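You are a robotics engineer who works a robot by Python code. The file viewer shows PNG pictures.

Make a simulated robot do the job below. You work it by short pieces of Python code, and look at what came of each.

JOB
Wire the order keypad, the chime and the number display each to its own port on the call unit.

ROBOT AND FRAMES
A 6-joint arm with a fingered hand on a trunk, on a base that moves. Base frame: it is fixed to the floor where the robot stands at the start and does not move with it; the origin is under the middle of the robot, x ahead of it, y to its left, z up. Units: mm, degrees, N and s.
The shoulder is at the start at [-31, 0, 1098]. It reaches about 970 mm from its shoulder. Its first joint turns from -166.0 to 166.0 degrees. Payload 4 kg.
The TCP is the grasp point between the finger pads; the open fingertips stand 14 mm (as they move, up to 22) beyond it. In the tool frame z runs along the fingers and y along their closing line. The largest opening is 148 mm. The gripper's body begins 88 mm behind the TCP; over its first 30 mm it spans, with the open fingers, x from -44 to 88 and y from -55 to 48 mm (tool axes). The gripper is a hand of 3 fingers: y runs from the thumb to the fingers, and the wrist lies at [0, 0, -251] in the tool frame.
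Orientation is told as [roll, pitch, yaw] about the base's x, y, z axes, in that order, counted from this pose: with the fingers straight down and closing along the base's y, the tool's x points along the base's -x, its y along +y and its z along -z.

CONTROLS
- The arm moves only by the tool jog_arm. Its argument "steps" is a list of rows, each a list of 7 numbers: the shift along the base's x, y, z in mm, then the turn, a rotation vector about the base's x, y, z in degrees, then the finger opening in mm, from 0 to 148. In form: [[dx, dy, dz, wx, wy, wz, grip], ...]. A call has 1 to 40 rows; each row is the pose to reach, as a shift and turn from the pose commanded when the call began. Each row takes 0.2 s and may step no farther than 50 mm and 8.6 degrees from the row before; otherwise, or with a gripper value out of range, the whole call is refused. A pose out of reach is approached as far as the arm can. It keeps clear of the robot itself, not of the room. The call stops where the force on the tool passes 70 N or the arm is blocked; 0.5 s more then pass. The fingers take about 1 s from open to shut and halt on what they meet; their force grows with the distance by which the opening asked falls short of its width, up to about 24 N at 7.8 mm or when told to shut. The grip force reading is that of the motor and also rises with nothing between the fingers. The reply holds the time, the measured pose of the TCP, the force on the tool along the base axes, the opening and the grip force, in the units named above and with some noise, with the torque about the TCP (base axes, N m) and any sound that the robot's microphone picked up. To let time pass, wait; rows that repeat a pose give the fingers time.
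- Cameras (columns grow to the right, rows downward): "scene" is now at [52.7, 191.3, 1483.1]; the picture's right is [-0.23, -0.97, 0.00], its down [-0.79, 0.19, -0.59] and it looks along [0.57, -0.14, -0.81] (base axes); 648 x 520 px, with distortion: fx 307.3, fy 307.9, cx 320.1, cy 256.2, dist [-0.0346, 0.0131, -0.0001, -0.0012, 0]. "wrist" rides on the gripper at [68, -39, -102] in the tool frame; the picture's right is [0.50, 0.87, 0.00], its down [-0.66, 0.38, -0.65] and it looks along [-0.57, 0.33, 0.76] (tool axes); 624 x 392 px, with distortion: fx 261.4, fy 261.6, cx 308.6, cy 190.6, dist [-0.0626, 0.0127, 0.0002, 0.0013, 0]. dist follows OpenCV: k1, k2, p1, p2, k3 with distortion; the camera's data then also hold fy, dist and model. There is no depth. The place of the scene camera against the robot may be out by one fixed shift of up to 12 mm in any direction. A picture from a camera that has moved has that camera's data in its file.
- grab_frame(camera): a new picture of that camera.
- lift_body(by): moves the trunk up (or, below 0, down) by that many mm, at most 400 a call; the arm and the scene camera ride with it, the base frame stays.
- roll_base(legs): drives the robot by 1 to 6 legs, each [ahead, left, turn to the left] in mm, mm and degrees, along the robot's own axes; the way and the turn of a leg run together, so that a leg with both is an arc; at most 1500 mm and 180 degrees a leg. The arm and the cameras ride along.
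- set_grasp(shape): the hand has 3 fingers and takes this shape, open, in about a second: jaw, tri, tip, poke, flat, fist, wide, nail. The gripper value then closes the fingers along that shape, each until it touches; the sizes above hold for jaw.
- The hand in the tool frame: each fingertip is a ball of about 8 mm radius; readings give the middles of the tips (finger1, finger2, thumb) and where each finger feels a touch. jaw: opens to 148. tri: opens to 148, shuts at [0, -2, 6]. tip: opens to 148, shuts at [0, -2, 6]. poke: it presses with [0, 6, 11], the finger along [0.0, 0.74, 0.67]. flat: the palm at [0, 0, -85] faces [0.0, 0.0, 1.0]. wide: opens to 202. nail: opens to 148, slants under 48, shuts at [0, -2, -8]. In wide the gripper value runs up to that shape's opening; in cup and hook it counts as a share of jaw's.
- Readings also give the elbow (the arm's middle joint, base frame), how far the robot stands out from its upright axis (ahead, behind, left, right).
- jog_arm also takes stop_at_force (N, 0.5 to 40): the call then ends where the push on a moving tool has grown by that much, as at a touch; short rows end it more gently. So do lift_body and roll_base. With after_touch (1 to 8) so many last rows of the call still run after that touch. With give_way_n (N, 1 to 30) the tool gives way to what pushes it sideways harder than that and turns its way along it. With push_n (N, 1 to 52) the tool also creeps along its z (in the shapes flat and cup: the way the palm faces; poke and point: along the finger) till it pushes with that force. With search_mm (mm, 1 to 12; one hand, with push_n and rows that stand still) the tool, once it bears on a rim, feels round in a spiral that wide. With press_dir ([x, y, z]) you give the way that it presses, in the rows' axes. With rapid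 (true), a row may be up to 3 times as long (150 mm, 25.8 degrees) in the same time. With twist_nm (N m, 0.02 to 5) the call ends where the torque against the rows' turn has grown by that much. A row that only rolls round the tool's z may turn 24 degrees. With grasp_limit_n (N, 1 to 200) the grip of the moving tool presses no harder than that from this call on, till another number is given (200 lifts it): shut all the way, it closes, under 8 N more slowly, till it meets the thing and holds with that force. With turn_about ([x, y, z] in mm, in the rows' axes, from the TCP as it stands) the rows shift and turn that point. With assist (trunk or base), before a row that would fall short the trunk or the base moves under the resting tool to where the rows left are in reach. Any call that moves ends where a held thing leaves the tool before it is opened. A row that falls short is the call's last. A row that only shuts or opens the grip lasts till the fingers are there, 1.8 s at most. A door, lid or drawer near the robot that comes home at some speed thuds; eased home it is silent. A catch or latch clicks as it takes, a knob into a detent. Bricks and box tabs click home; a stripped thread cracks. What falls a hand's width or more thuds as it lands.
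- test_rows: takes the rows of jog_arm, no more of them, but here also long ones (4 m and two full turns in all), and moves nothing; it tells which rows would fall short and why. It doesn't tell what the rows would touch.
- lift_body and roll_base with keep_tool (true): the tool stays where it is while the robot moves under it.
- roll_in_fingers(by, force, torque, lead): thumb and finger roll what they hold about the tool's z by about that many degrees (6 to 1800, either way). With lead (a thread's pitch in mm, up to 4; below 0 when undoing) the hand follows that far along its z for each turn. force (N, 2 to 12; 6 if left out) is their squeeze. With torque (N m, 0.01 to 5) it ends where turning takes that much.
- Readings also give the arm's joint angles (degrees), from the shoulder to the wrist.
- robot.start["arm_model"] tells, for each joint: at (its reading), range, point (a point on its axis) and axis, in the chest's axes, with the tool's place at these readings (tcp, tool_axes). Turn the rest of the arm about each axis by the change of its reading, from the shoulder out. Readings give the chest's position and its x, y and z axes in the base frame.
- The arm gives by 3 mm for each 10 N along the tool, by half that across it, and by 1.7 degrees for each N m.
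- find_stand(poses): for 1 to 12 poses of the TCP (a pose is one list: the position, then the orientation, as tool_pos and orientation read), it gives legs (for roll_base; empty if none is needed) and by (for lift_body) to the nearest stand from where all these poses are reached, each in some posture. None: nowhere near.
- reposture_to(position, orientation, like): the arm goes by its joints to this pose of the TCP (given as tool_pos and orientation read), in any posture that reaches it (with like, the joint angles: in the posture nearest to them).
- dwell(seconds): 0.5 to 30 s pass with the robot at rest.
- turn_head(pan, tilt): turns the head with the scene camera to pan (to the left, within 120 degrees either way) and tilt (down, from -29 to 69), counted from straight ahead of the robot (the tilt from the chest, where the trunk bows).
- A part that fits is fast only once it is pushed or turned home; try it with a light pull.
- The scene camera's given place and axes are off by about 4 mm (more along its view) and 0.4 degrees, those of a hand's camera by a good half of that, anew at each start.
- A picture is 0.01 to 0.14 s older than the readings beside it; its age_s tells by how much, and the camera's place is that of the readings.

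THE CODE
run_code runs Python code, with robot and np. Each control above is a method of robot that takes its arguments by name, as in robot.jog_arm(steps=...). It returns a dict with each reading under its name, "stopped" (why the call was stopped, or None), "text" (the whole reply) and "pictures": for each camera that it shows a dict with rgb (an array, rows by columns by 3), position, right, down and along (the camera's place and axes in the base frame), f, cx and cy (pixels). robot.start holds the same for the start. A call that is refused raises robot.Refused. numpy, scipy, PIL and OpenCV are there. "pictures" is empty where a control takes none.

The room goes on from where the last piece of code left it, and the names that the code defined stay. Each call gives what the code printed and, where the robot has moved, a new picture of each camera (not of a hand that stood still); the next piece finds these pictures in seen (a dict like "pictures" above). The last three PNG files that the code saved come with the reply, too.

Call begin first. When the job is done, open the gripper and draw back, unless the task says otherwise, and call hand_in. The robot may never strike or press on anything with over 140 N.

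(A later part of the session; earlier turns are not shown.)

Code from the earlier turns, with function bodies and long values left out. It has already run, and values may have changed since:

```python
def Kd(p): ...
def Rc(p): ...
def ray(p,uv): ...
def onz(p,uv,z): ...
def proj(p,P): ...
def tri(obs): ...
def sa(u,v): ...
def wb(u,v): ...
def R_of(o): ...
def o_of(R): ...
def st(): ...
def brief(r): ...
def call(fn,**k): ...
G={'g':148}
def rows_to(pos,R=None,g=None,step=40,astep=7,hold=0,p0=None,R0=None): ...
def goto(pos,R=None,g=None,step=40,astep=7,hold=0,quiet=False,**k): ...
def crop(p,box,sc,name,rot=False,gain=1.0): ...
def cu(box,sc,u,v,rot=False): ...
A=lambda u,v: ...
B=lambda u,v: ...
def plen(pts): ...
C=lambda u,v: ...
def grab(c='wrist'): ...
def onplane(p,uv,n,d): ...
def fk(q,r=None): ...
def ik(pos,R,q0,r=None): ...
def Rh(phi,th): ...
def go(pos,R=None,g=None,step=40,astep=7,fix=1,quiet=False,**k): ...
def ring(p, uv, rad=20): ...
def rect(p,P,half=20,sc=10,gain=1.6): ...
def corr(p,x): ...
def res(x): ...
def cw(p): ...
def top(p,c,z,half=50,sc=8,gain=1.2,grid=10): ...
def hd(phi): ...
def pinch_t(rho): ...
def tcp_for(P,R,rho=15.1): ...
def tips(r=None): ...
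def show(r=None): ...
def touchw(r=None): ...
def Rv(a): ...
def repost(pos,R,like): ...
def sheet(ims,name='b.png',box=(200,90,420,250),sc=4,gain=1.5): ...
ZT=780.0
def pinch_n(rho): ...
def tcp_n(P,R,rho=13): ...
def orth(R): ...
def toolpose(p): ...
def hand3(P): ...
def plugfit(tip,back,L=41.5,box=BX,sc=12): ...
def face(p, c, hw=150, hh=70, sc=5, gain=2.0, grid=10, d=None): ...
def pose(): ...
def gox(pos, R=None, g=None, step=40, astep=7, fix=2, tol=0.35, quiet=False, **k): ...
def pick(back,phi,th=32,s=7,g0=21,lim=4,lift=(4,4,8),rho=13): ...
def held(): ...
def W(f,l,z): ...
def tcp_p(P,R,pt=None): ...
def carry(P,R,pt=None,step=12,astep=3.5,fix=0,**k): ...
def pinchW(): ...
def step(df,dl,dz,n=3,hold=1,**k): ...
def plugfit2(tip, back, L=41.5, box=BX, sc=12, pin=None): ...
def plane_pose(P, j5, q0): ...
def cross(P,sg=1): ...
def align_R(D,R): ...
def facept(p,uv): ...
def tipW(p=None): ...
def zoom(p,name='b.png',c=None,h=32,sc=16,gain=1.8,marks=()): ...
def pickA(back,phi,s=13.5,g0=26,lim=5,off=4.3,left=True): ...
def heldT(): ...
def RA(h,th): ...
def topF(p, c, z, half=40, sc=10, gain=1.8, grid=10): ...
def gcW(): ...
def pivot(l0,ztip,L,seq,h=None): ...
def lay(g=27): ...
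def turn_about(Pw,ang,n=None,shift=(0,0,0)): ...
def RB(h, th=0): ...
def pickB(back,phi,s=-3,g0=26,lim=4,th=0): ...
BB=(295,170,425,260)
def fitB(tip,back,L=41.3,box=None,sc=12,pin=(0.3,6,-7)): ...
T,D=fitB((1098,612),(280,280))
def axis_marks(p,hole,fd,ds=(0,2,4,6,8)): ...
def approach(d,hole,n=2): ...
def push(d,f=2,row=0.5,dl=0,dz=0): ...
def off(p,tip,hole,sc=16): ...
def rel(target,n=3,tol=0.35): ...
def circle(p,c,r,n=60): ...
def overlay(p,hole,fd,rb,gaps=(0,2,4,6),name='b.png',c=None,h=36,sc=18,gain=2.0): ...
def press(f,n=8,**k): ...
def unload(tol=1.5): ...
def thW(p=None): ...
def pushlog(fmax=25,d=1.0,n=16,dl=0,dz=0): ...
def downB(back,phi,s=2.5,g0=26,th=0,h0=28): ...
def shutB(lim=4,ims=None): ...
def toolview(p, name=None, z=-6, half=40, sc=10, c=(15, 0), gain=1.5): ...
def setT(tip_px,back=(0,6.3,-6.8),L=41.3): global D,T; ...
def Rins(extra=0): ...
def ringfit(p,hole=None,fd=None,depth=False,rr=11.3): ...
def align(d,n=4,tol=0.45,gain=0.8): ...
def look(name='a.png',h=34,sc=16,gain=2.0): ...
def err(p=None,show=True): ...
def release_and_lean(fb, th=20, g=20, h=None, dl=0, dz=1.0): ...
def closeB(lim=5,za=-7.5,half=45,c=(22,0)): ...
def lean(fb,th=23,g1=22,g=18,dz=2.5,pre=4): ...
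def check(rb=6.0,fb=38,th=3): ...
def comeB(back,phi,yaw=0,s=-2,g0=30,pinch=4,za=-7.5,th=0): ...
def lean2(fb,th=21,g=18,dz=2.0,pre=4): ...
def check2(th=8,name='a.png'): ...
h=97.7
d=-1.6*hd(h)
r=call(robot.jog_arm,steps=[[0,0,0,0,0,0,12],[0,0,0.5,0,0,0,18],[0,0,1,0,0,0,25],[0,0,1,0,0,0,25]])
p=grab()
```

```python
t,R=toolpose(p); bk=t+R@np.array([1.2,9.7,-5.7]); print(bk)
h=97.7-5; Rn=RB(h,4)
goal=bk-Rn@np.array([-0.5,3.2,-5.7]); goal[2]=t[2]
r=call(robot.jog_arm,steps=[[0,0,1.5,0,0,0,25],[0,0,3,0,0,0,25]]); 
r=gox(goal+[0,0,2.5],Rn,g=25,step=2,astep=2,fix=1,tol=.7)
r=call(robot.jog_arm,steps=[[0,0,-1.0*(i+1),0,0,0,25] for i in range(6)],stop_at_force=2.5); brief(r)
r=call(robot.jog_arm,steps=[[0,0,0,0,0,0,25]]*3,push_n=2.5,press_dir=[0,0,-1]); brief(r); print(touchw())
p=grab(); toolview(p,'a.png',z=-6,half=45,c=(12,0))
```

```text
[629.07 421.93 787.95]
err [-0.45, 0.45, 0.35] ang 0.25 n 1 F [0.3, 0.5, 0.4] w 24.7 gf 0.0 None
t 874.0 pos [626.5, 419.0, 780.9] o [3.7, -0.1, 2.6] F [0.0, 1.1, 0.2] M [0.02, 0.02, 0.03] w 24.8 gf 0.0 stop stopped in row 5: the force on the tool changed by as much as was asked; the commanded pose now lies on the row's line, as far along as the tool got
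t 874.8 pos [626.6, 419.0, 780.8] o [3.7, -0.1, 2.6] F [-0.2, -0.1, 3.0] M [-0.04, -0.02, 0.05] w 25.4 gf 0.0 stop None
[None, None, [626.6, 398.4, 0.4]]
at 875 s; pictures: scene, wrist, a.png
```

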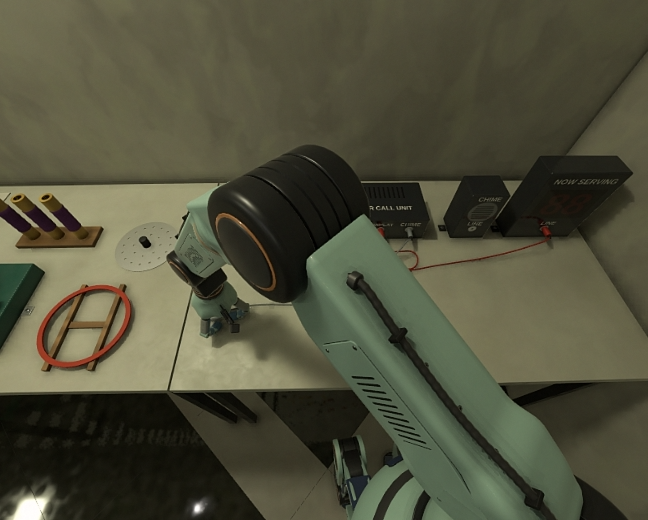

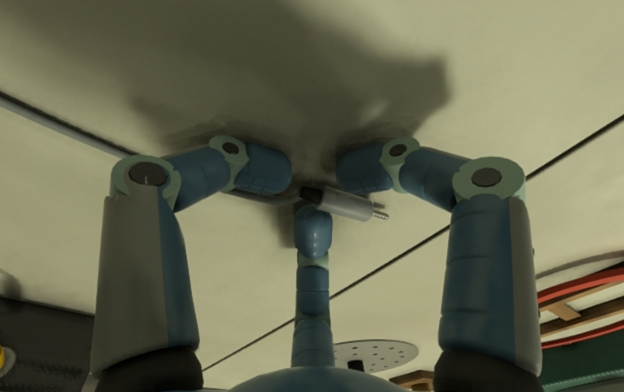

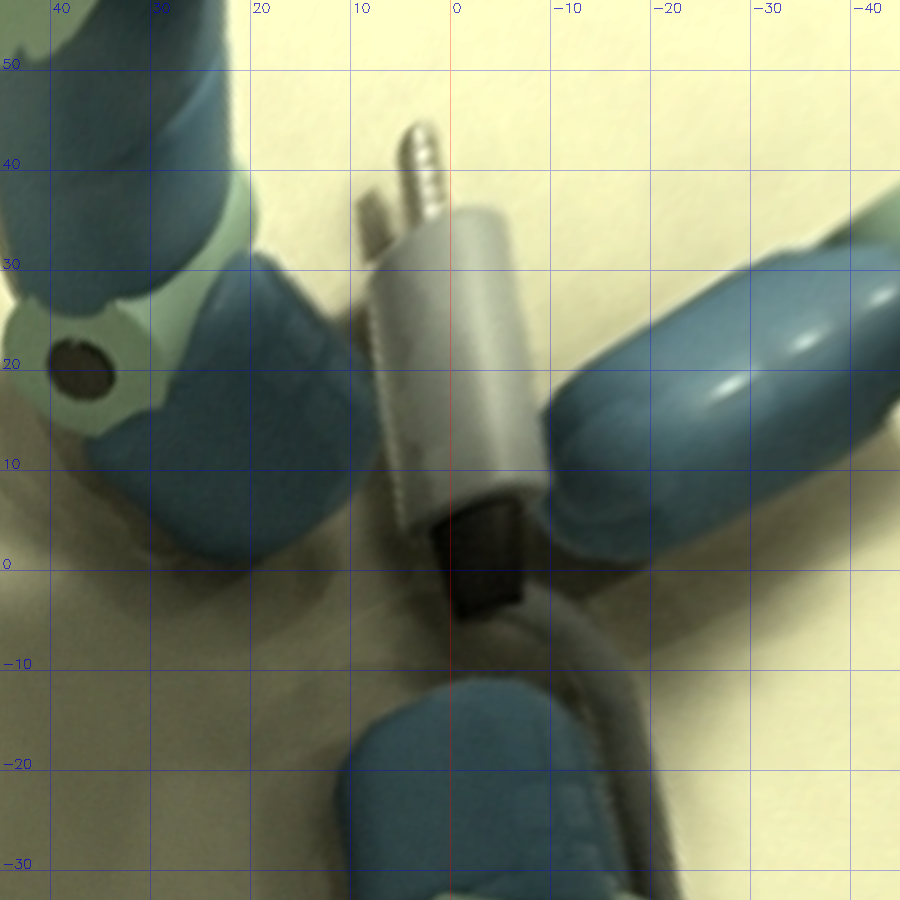

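```python
h=92.7; d=2.5*hd(h)+1.9*hd(h-90)
r=call(robot.jog_arm,steps=[[0,0,1.5,0,0,0,25],[0,0,2.5,0,0,0,25],[d[0],d[1],2.5,0,0,0,25],[d[0],d[1],2.5,0,0,0,25],[d[0],d[1],1.5,0,0,0,25],[d[0],d[1],0.5,0,0,0,25]]); brief(r)
r=call(robot.jog_arm,steps=[[0,0,0,0,0,0,25]]*3,push_n=2.5,press_dir=[0,0,-1]); brief(r); print(touchw())
p=grab(); toolview(p,'a.png',z=-6,half=45,c=(12,0))
```

```text
t 876.2 pos [628.5, 419.8, 780.6] o [3.7, -0.1, 2.6] F [-0.5, -0.8, 2.8] M [-0.06, -0.05, -0.02] w 25.3 gf 0.1 stop None
t 876.9 pos [627.8, 420.5, 781.2] o [3.7, -0.1, 2.6] F [-0.7, -1.1, 3.0] M [-0.08, 0.01, -0.01] w 25.3 gf 0.1 stop None
[None, None, [628.2, 400.0, 0.5]]
at 877 s; pictures: scene, wrist, a.png
```

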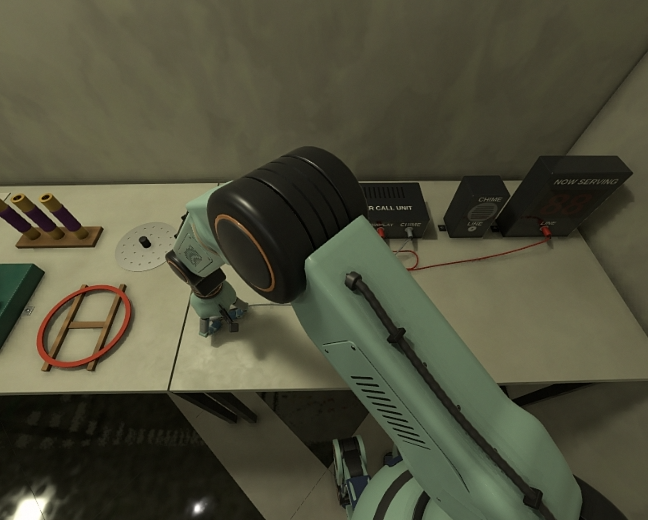

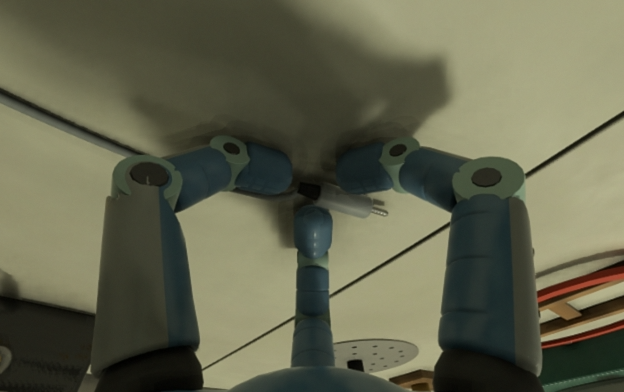

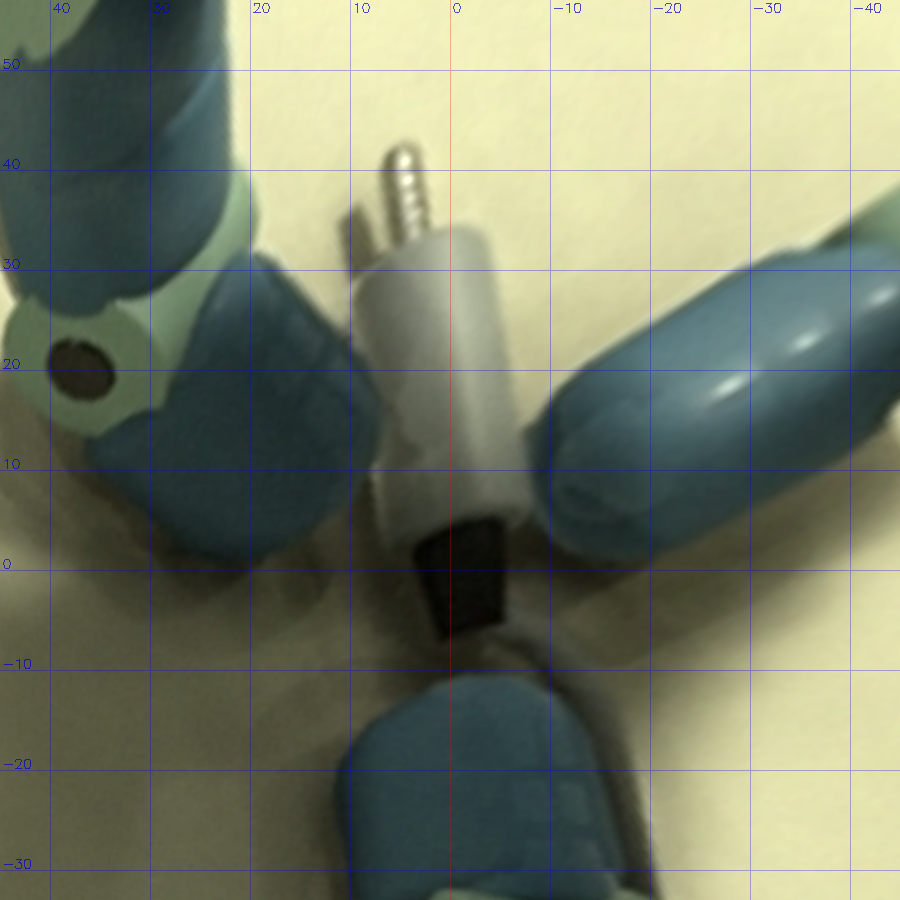

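```python
r=closeB(4.5,za=-6,half=40,c=(18,0))
```

```text
t 879.7 pos [628.2, 420.0, 779.3] o [3.7, -0.1, 2.6] F [0.5, -0.3, 3.0] M [-0.01, -0.02, 0.0] w 11.9 gf 4.5 stop None
touch [[6.1, 6.9, -6.9], [-5.8, 6.5, -6.5], [0.2, -9.9, -5.0]] tips [[11.8, 6.1, -7.8], [-11.4, 6.0, -7.7], [0.3, -14.1, -8.9]]
t 881.6 pos [628.6, 421.0, 795.6] o [3.8, -0.1, 2.6] F [0.0, -0.7, -0.2] M [0.01, -0.02, 0.0] w 11.6 gf 4.3 stop None
touch [[5.9, 7.3, -6.2], [-5.7, 5.9, -5.5], [-0.7, -7.2, -8.1]] tips [[11.8, 6.1, -7.8], [-11.4, 6.0, -7.7], [0.3, -14.1, -8.9]]
touch [[6.0, 7.1, -6.1], [-5.4, 6.2, -6.4], [0.1, -7.2, -7.8]] tips [[11.8, 6.1, -7.8], [-11.4, 6.0, -7.7], [0.3, -14.1, -8.9]]
at 883 s; pictures: scene, wrist, b.png, a.png
```

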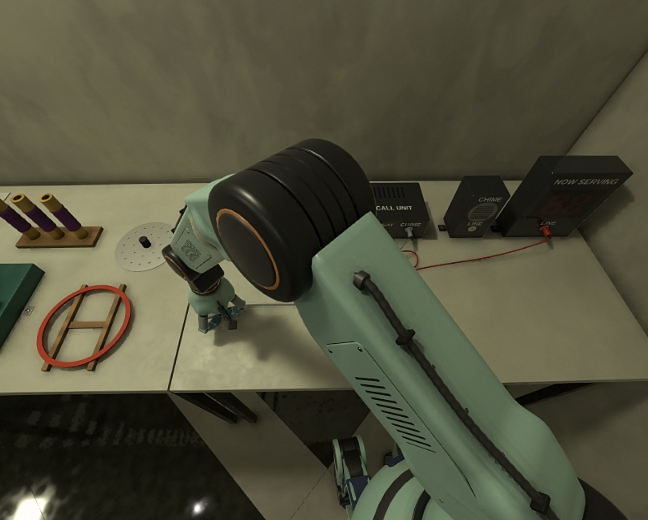

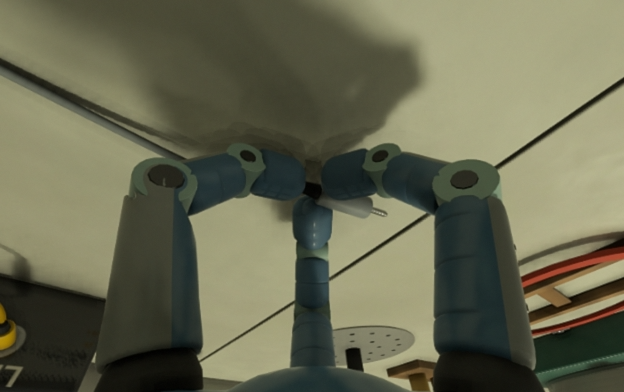

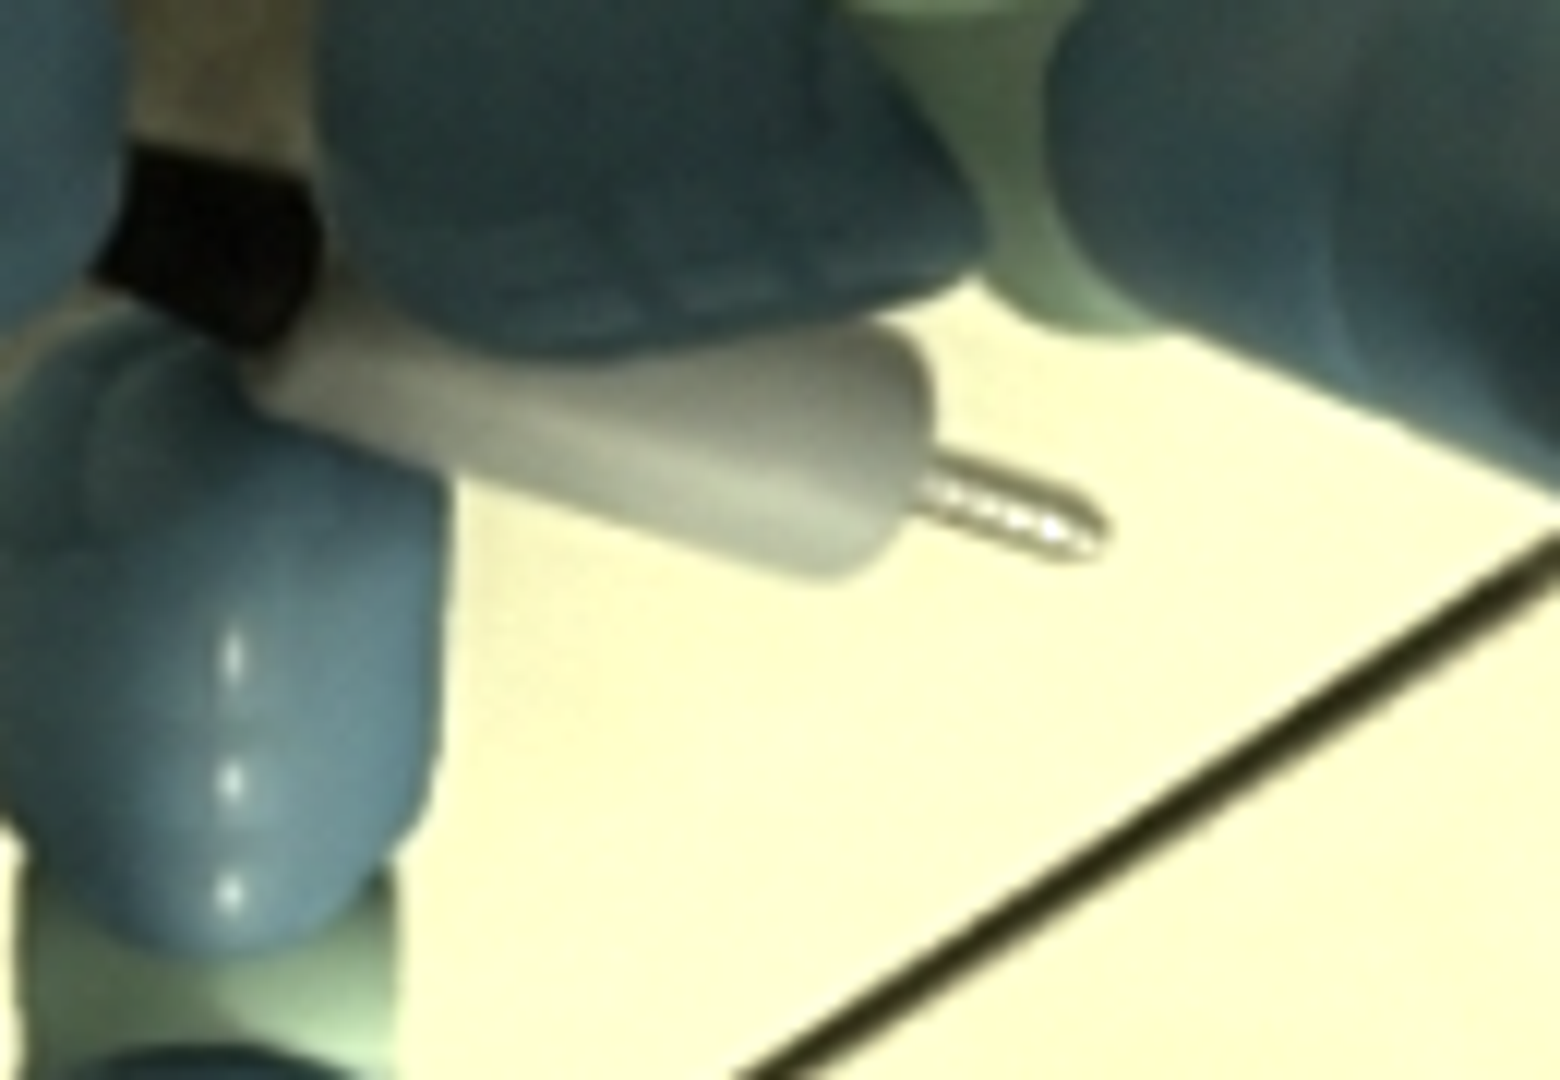

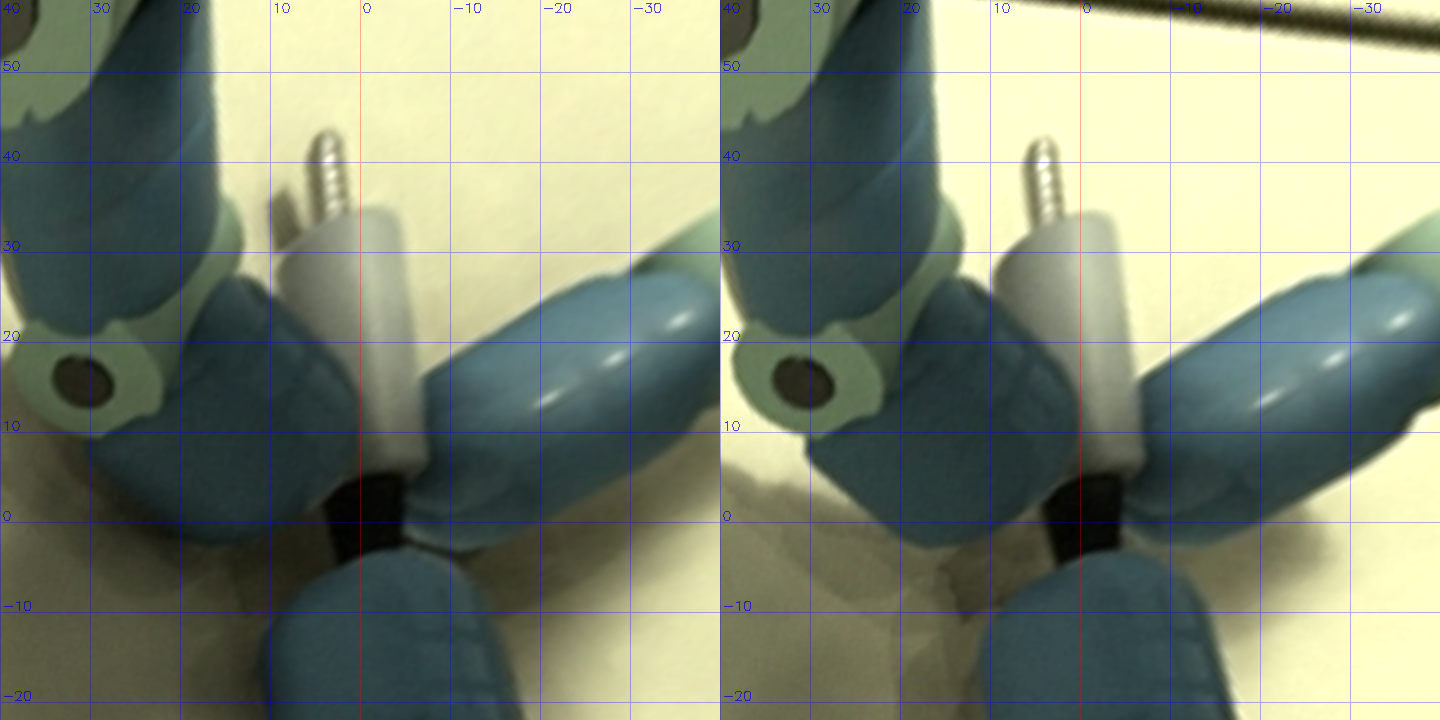

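```python
setT(cu(BB,12,1082,532),back=(-0.2,3.7,-5.5),L=41.3); R,x=Rins(); print(x)
HOLE=np.array([-197.5,825.6]); FD=827.1
r=gox([615,410,ZT+60],RB(92.7,4),step=8,astep=3,fix=0); heldT()
r=gox([570,370,ZT+90],RB(85,4),step=10,astep=3,fix=0); heldT()
r=gox([560,260,ZT+100],RB(45,4),step=12,astep=3,fix=0); heldT()
p=grab(); crop(p,BB,12,'b.png',gain=1.5)
```

```text
T [ 1.74 44.79 -1.87] yaw-left 2.7 nose-down 5.0
[-7.54  5.05]
err [0.04, 0.15, 0.22] ang 0.27 n 0 F [0.0, 0.4, -0.3] w 11.6 gf 4.3 None
touch [[5.8, 7.0, -6.1], [-6.0, 6.1, -5.8], [-0.7, -6.8, -8.0]] tips [[11.8, 6.1, -7.8], [-11.4, 6.0, -7.7], [0.3, -14.1, -8.9]]
err [0.88, -0.26, 0.48] ang 0.37 n 0 F [0.3, 0.4, -0.9] w 11.6 gf 4.4 None
touch [[6.3, 7.1, -5.6], [-5.9, 5.1, -6.2], [-0.3, -6.3, -7.3]] tips [[11.8, 6.1, -7.8], [-11.4, 6.0, -7.7], [0.3, -14.1, -8.9]]
err [-1.73, 1.78, 1.19] ang 0.25 n 0 F [0.9, -0.2, -0.8] w 11.6 gf 4.4 None
touch [[4.8, 7.1, -5.4], [-6.7, 5.5, -6.0], [-0.1, -6.9, -7.4]] tips [[11.8, 6.1, -7.8], [-11.4, 6.0, -7.7], [0.3, -14.1, -8.9]]
at 890 s; pictures: scene, wrist, b.png
```

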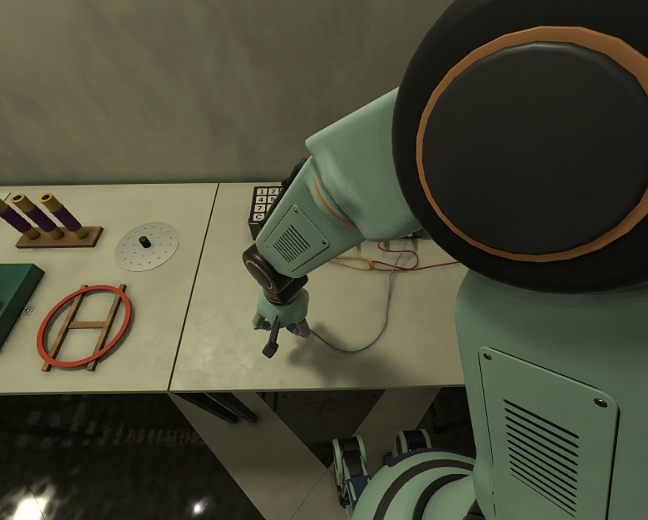

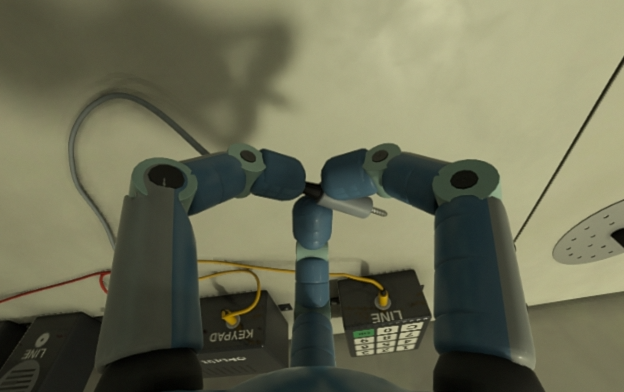

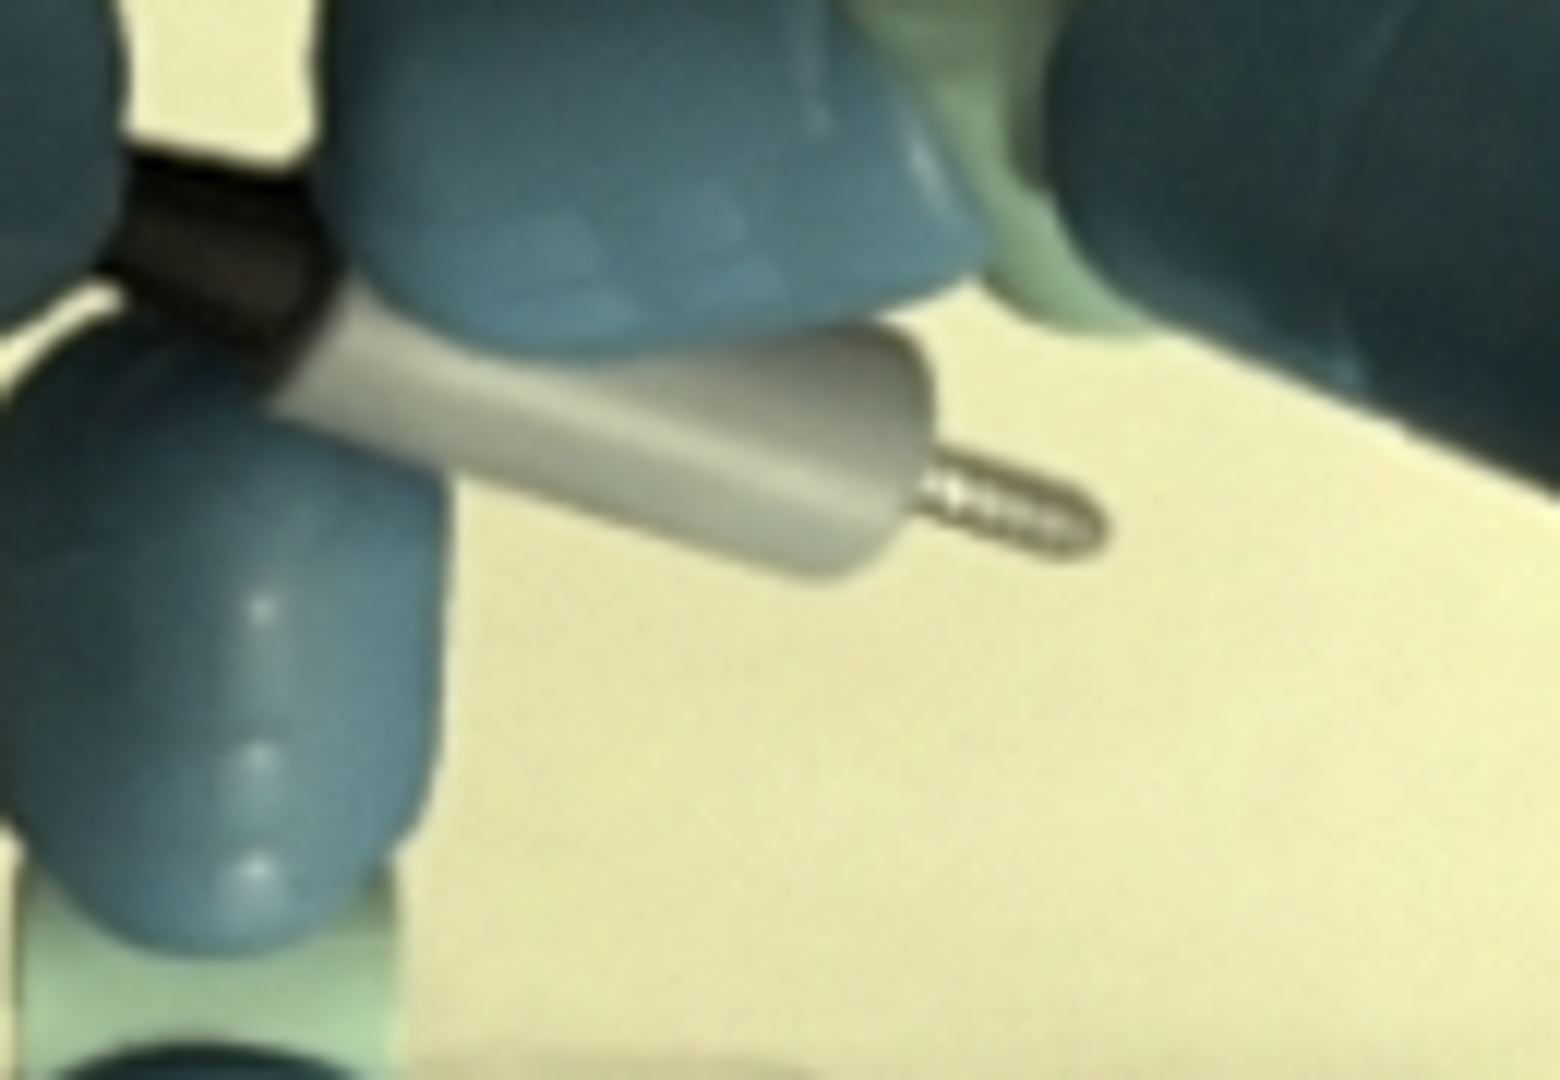

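```python
R,x=Rins(3.0)
r=gox([570,80,ZT+115],RB(10,5),step=12,astep=3,fix=0); heldT()
r=gox([590,-100,ZT+115],R,step=12,astep=3,fix=0); heldT()
r=gox([650,-250,ZT+85],R,step=10,astep=3,fix=0); heldT()
p=grab(); crop(p,BB,12,'b.png',gain=1.5)
```

```text
err [0.3, -0.35, -3.86] ang 0.40 n 0 F [0.1, 0.3, -0.4] w 11.5 gf 4.4 None
touch [[5.3, 7.1, -6.0], [-5.8, 5.2, -5.3], [0.8, -6.7, -7.4]] tips [[11.8, 6.1, -7.8], [-11.4, 6.0, -7.7], [0.3, -14.1, -8.9]]
err [0.3, -1.05, 2.77] ang 0.34 n 0 F [-0.3, 0.3, -0.1] w 11.5 gf 4.2 None
touch [[5.3, 6.8, -6.7], [-4.9, 5.8, -6.0], [-0.4, -7.3, -7.3]] tips [[11.8, 6.1, -7.8], [-11.4, 6.0, -7.7], [0.3, -14.1, -8.9]]
err [-0.55, 0.38, -0.36] ang 0.23 n 0 F [0.6, -0.5, -0.7] w 11.5 gf 4.0 None
touch [[5.0, 6.9, -4.8], [-6.1, 5.4, -5.8], [-0.6, -7.4, -8.1]] tips [[11.8, 6.1, -7.8], [-11.4, 6.0, -7.7], [0.3, -14.1, -8.9]]
at 901 s; pictures: scene, wrist, b.png
```

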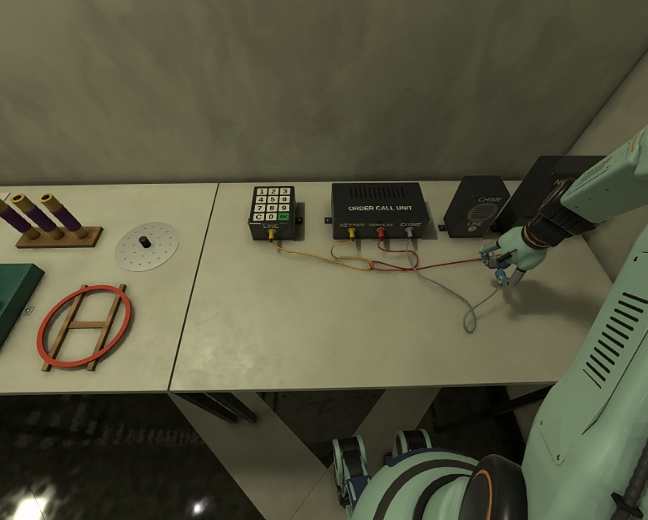

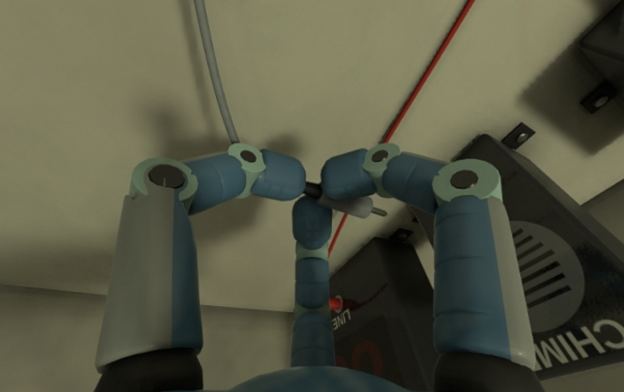

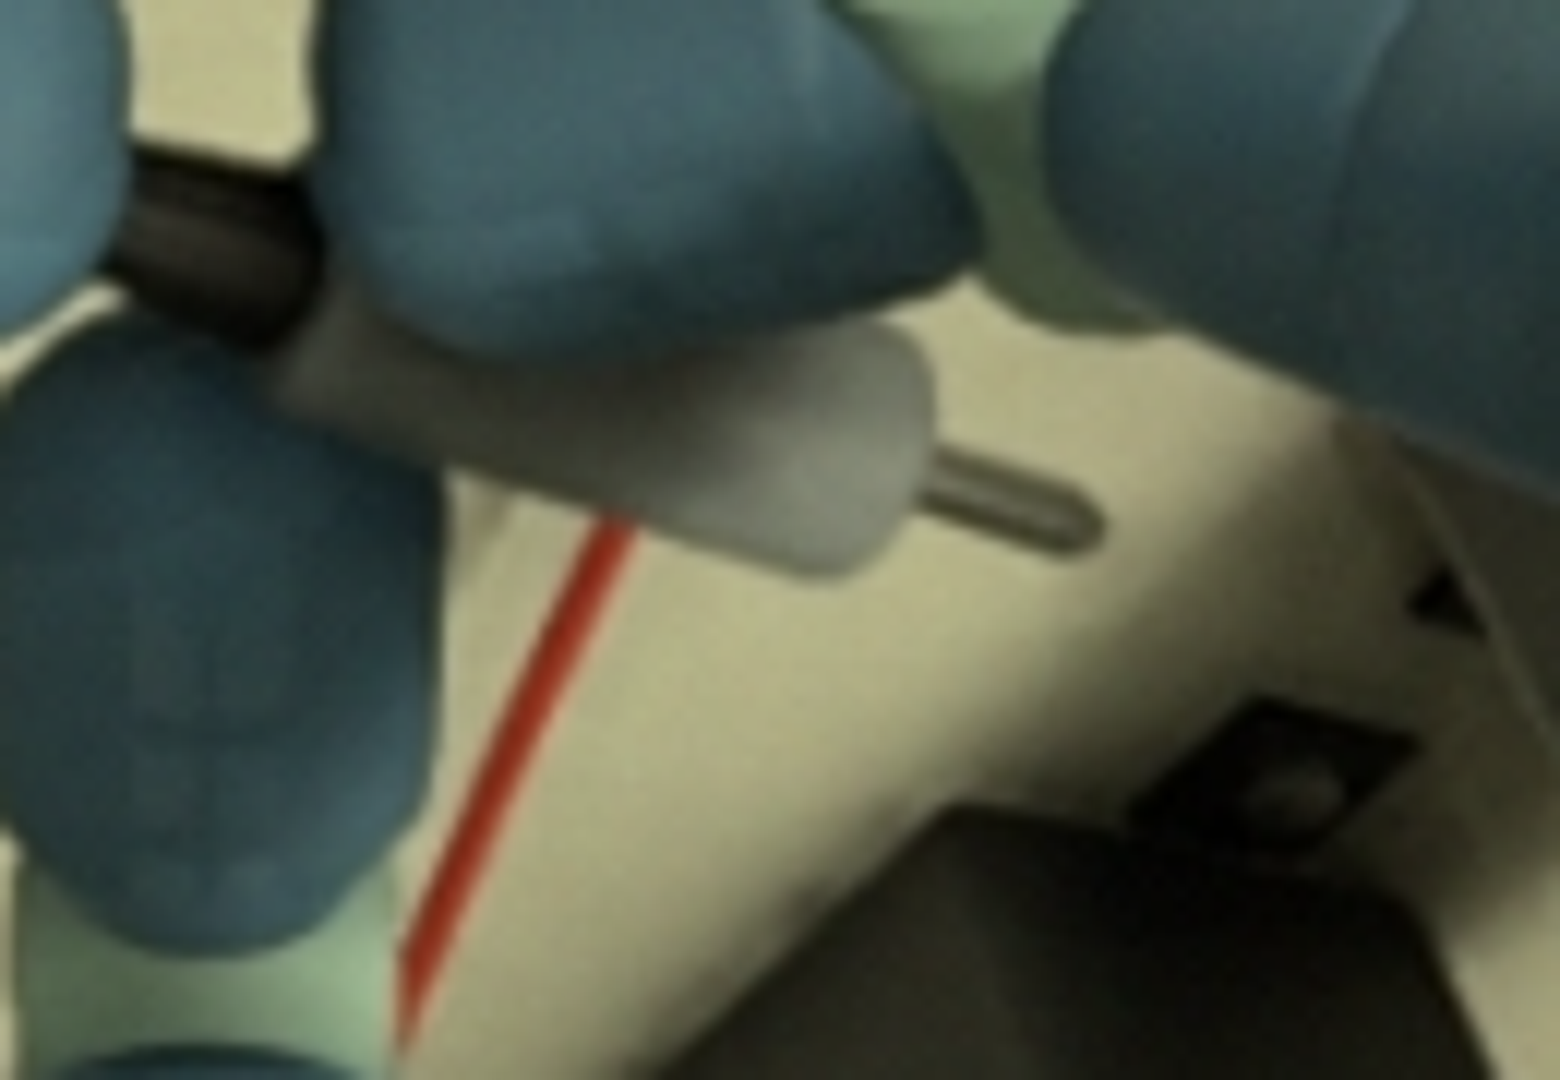

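```python
setT(cu(BB,12,1080,528),back=(-0.2,3.7,-5.5),L=41.3); R,x=Rins(2.5); print(x)
r=carry(W(FD-35,HOLE[0],HOLE[1]+8),R,pt=T,step=8,astep=3,stop_at_force=3)
r=carry(W(FD-12,*HOLE),R,pt=T,step=4,astep=2,stop_at_force=3); heldT()
e=err(); look()
```

```text
T [ 1.71 44.77 -1.61] yaw-left 2.7 nose-down 5.4
[-7.5   5.41]
err [-0.28, 1.54, -2.72] ang 0.16 n 0 F [-0.8, 1.5, -0.4] w 11.5 gf 4.5 None
err [1.93, -2.22, 2.77] ang 0.44 n 0 F [0.2, 0.2, -0.5] w 11.5 gf 4.6 None
touch [[5.2, 6.8, -5.2], [-5.8, 6.2, -6.3], [-0.1, -7.4, -7.9]] tips [[11.8, 6.1, -7.8], [-11.4, 6.0, -7.7], [0.3, -14.1, -8.9]]
tip rel. hole [-11.34  -0.57   3.93] (by pose [-9.9 -1.5  2.7] ) ring [-197.9  825.6] n,r,sd [64.   11.02  0.27]
at 907 s; pictures: scene, wrist, a.png
```

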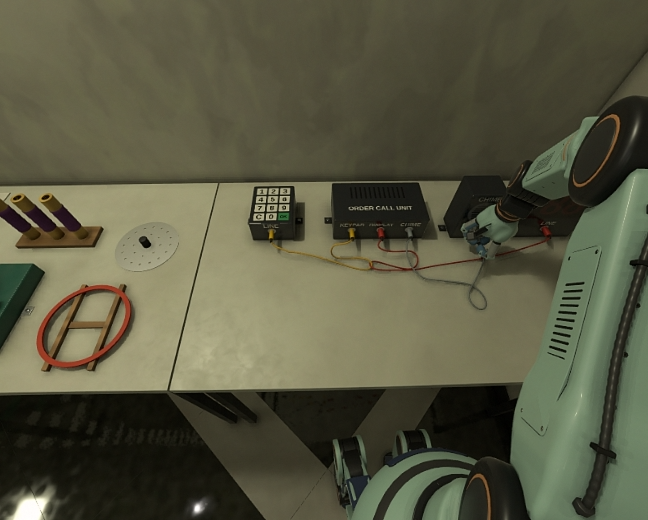

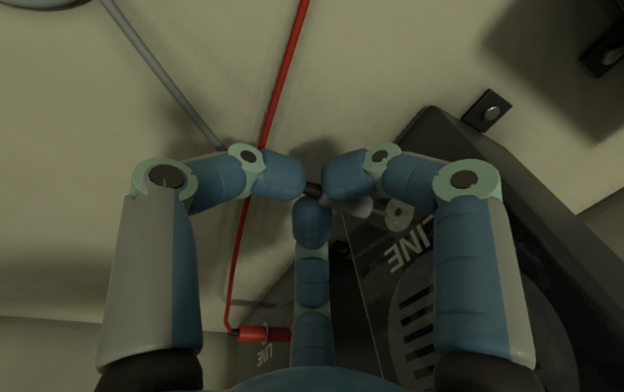

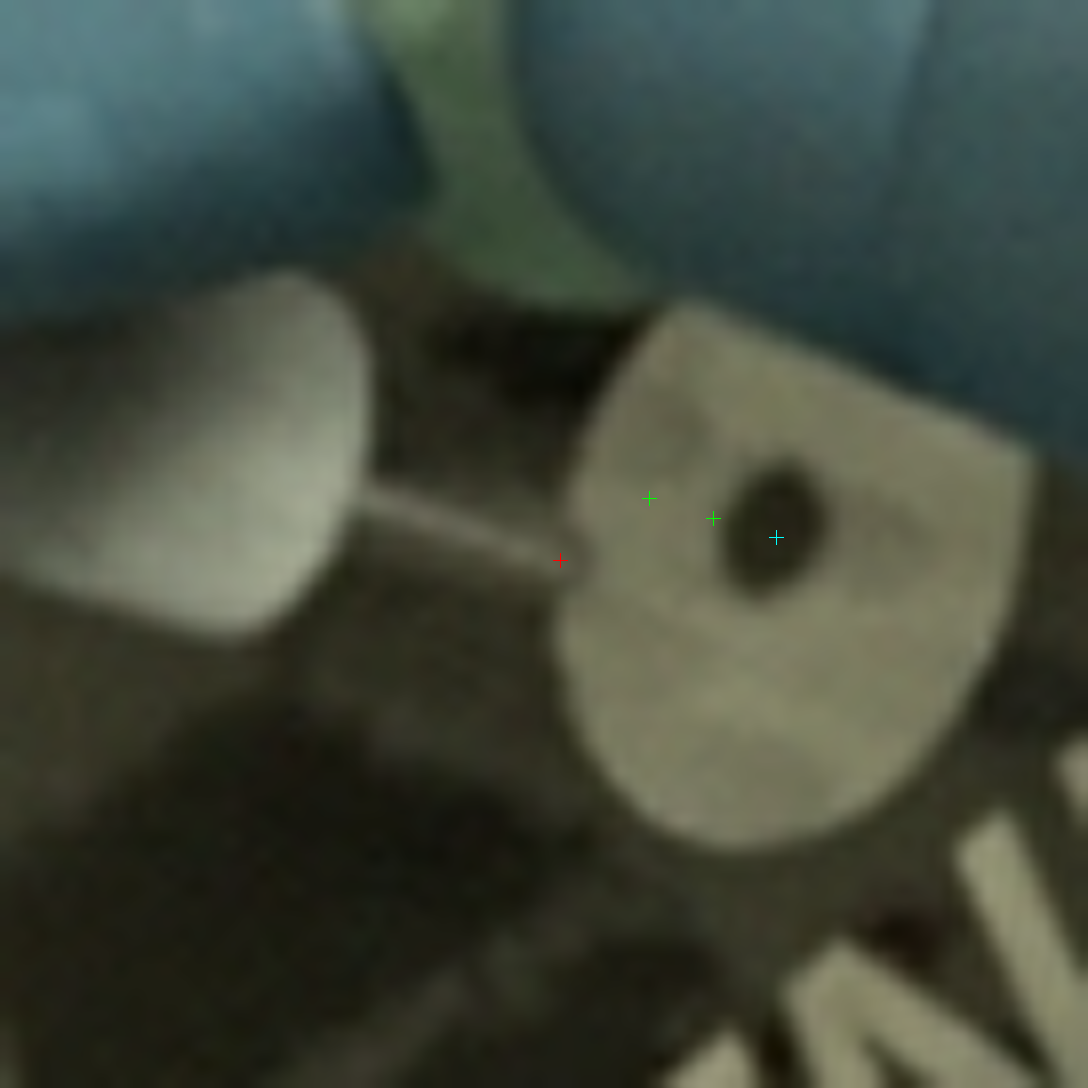

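```python
e=align(3,n=5); look(); heldT()
```

```text
tip rel. hole [-11.45  -0.48   4.02] (by pose [-9.9 -1.5  2.7] ) ring [-197.9  825.6] n,r,sd [65.   11.01  0.31]
tip rel. hole [-3.72  0.82 -0.52] (by pose [-2.6  0.  -1.5] ) ring [-196.7  825.3] n,r,sd [82.   11.05  0.22]
tip rel. hole [-4.23  0.06 -0.14] (by pose [-2.2 -1.4 -1.8] ) ring [-198.  826.] n,r,sd [82.   10.95  0.54]
tip rel. hole [-3.2   0.03 -1.34] (by pose [-1.  -1.6 -3.2] ) ring [-196.4  826.2] n,r,sd [83.   10.92  0.29]
tip rel. hole [-2.24  0.17  0.36] (by pose [-1.3 -0.5 -0.5] ) ring [-196.2  824.4] n,r,sd [73.   11.06  0.4 ]
touch [[5.8, 7.5, -5.0], [-6.9, 5.9, -6.1], [-0.3, -7.0, -8.8]] tips [[11.8, 6.1, -7.8], [-11.4, 6.0, -7.7], [0.3, -14.1, -8.9]]
at 910 s; pictures: scene, wrist, a.png
```

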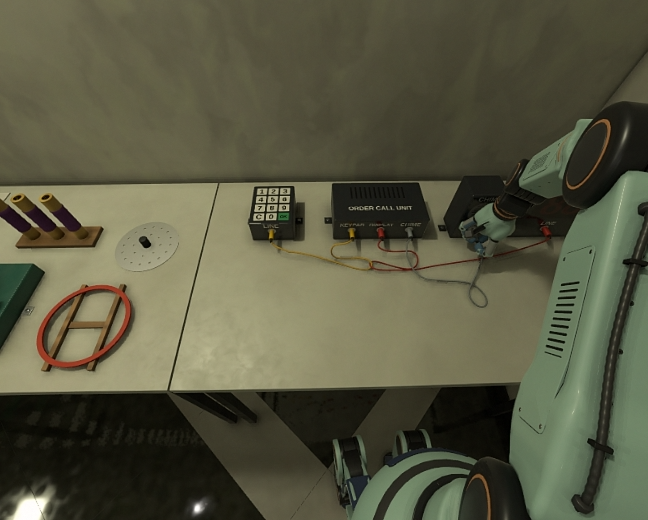

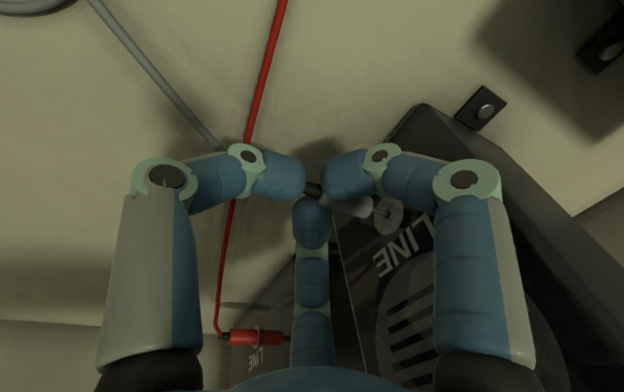

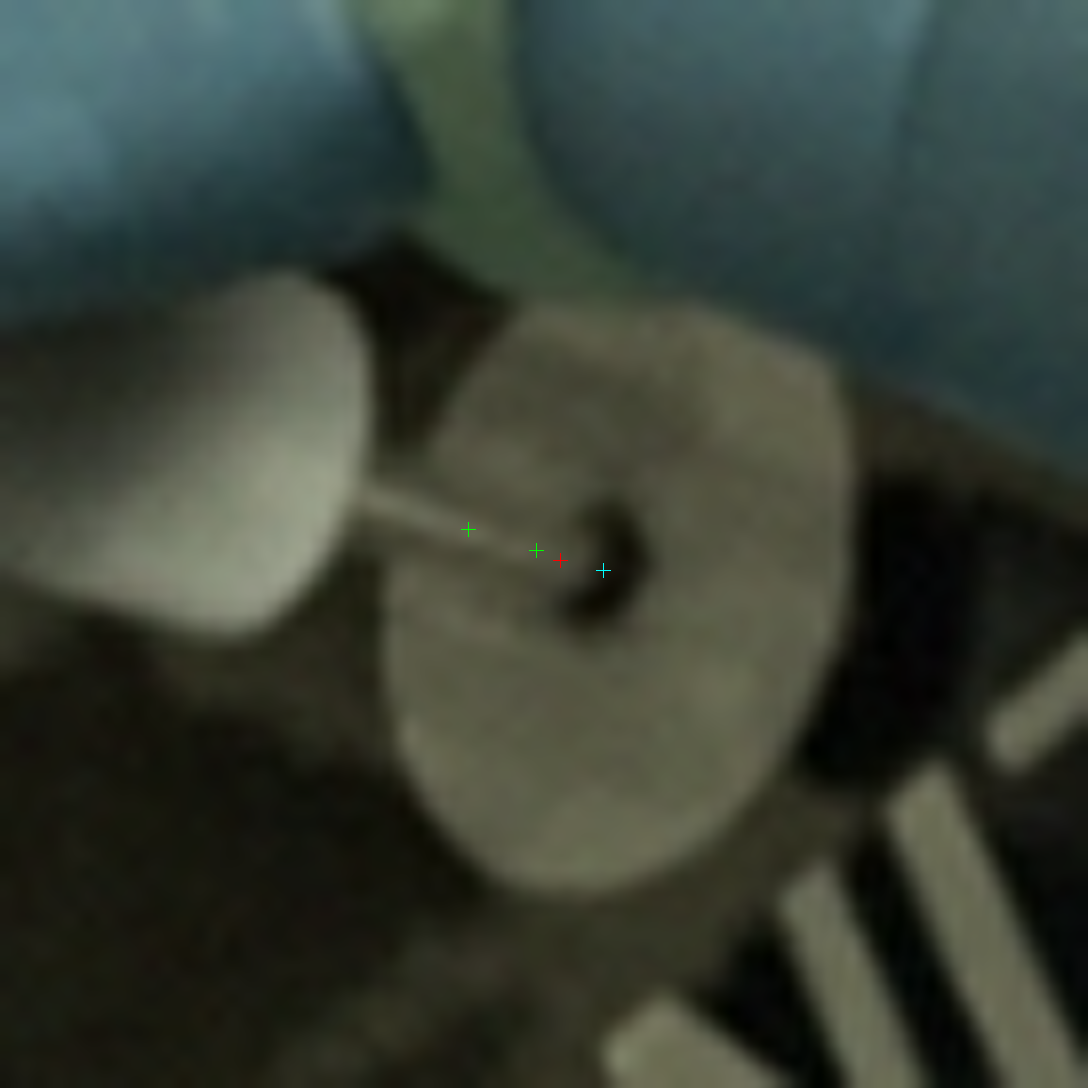

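```python
e=np.mean([err() for i in range(3)],axis=0); print(e)
r=push(-e[0]+1.5,f=2.5,dl=-e[1]*.7,dz=-e[2]*.7); e=err(); look()
```

```text
tip rel. hole [-2.36  0.28  0.45] (by pose [-1.3 -0.5 -0.5] ) ring [-196.3  824.4] n,r,sd [74.   11.05  0.42]
tip rel. hole [-2.36  0.27  0.45] (by pose [-1.3 -0.5 -0.5] ) ring [-196.3  824.4] n,r,sd [74.   11.05  0.43]
tip rel. hole [-2.35  0.28  0.42] (by pose [-1.3 -0.5 -0.5] ) ring [-196.3  824.4] n,r,sd [74.   11.05  0.42]
[-2.36  0.27  0.44]
tip [   0.62 -198.79  825.34] F(f,l,z) [ 0.08  0.21 -0.1 ] None None
touch [[5.6, 5.5, -5.4], [-6.0, 6.0, -6.3], [-0.4, -6.7, -8.2]] tips [[11.8, 6.1, -7.8], [-11.4, 6.0, -7.7], [0.3, -14.1, -8.9]]
tip rel. hole [ 0.13 -1.03  0.08] (by pose [ 0.1 -1.   0.1] ) ring [-197.8  825.2] n,r,sd [60.   11.17  0.28]
at 912 s; pictures: scene, wrist, a.png
```

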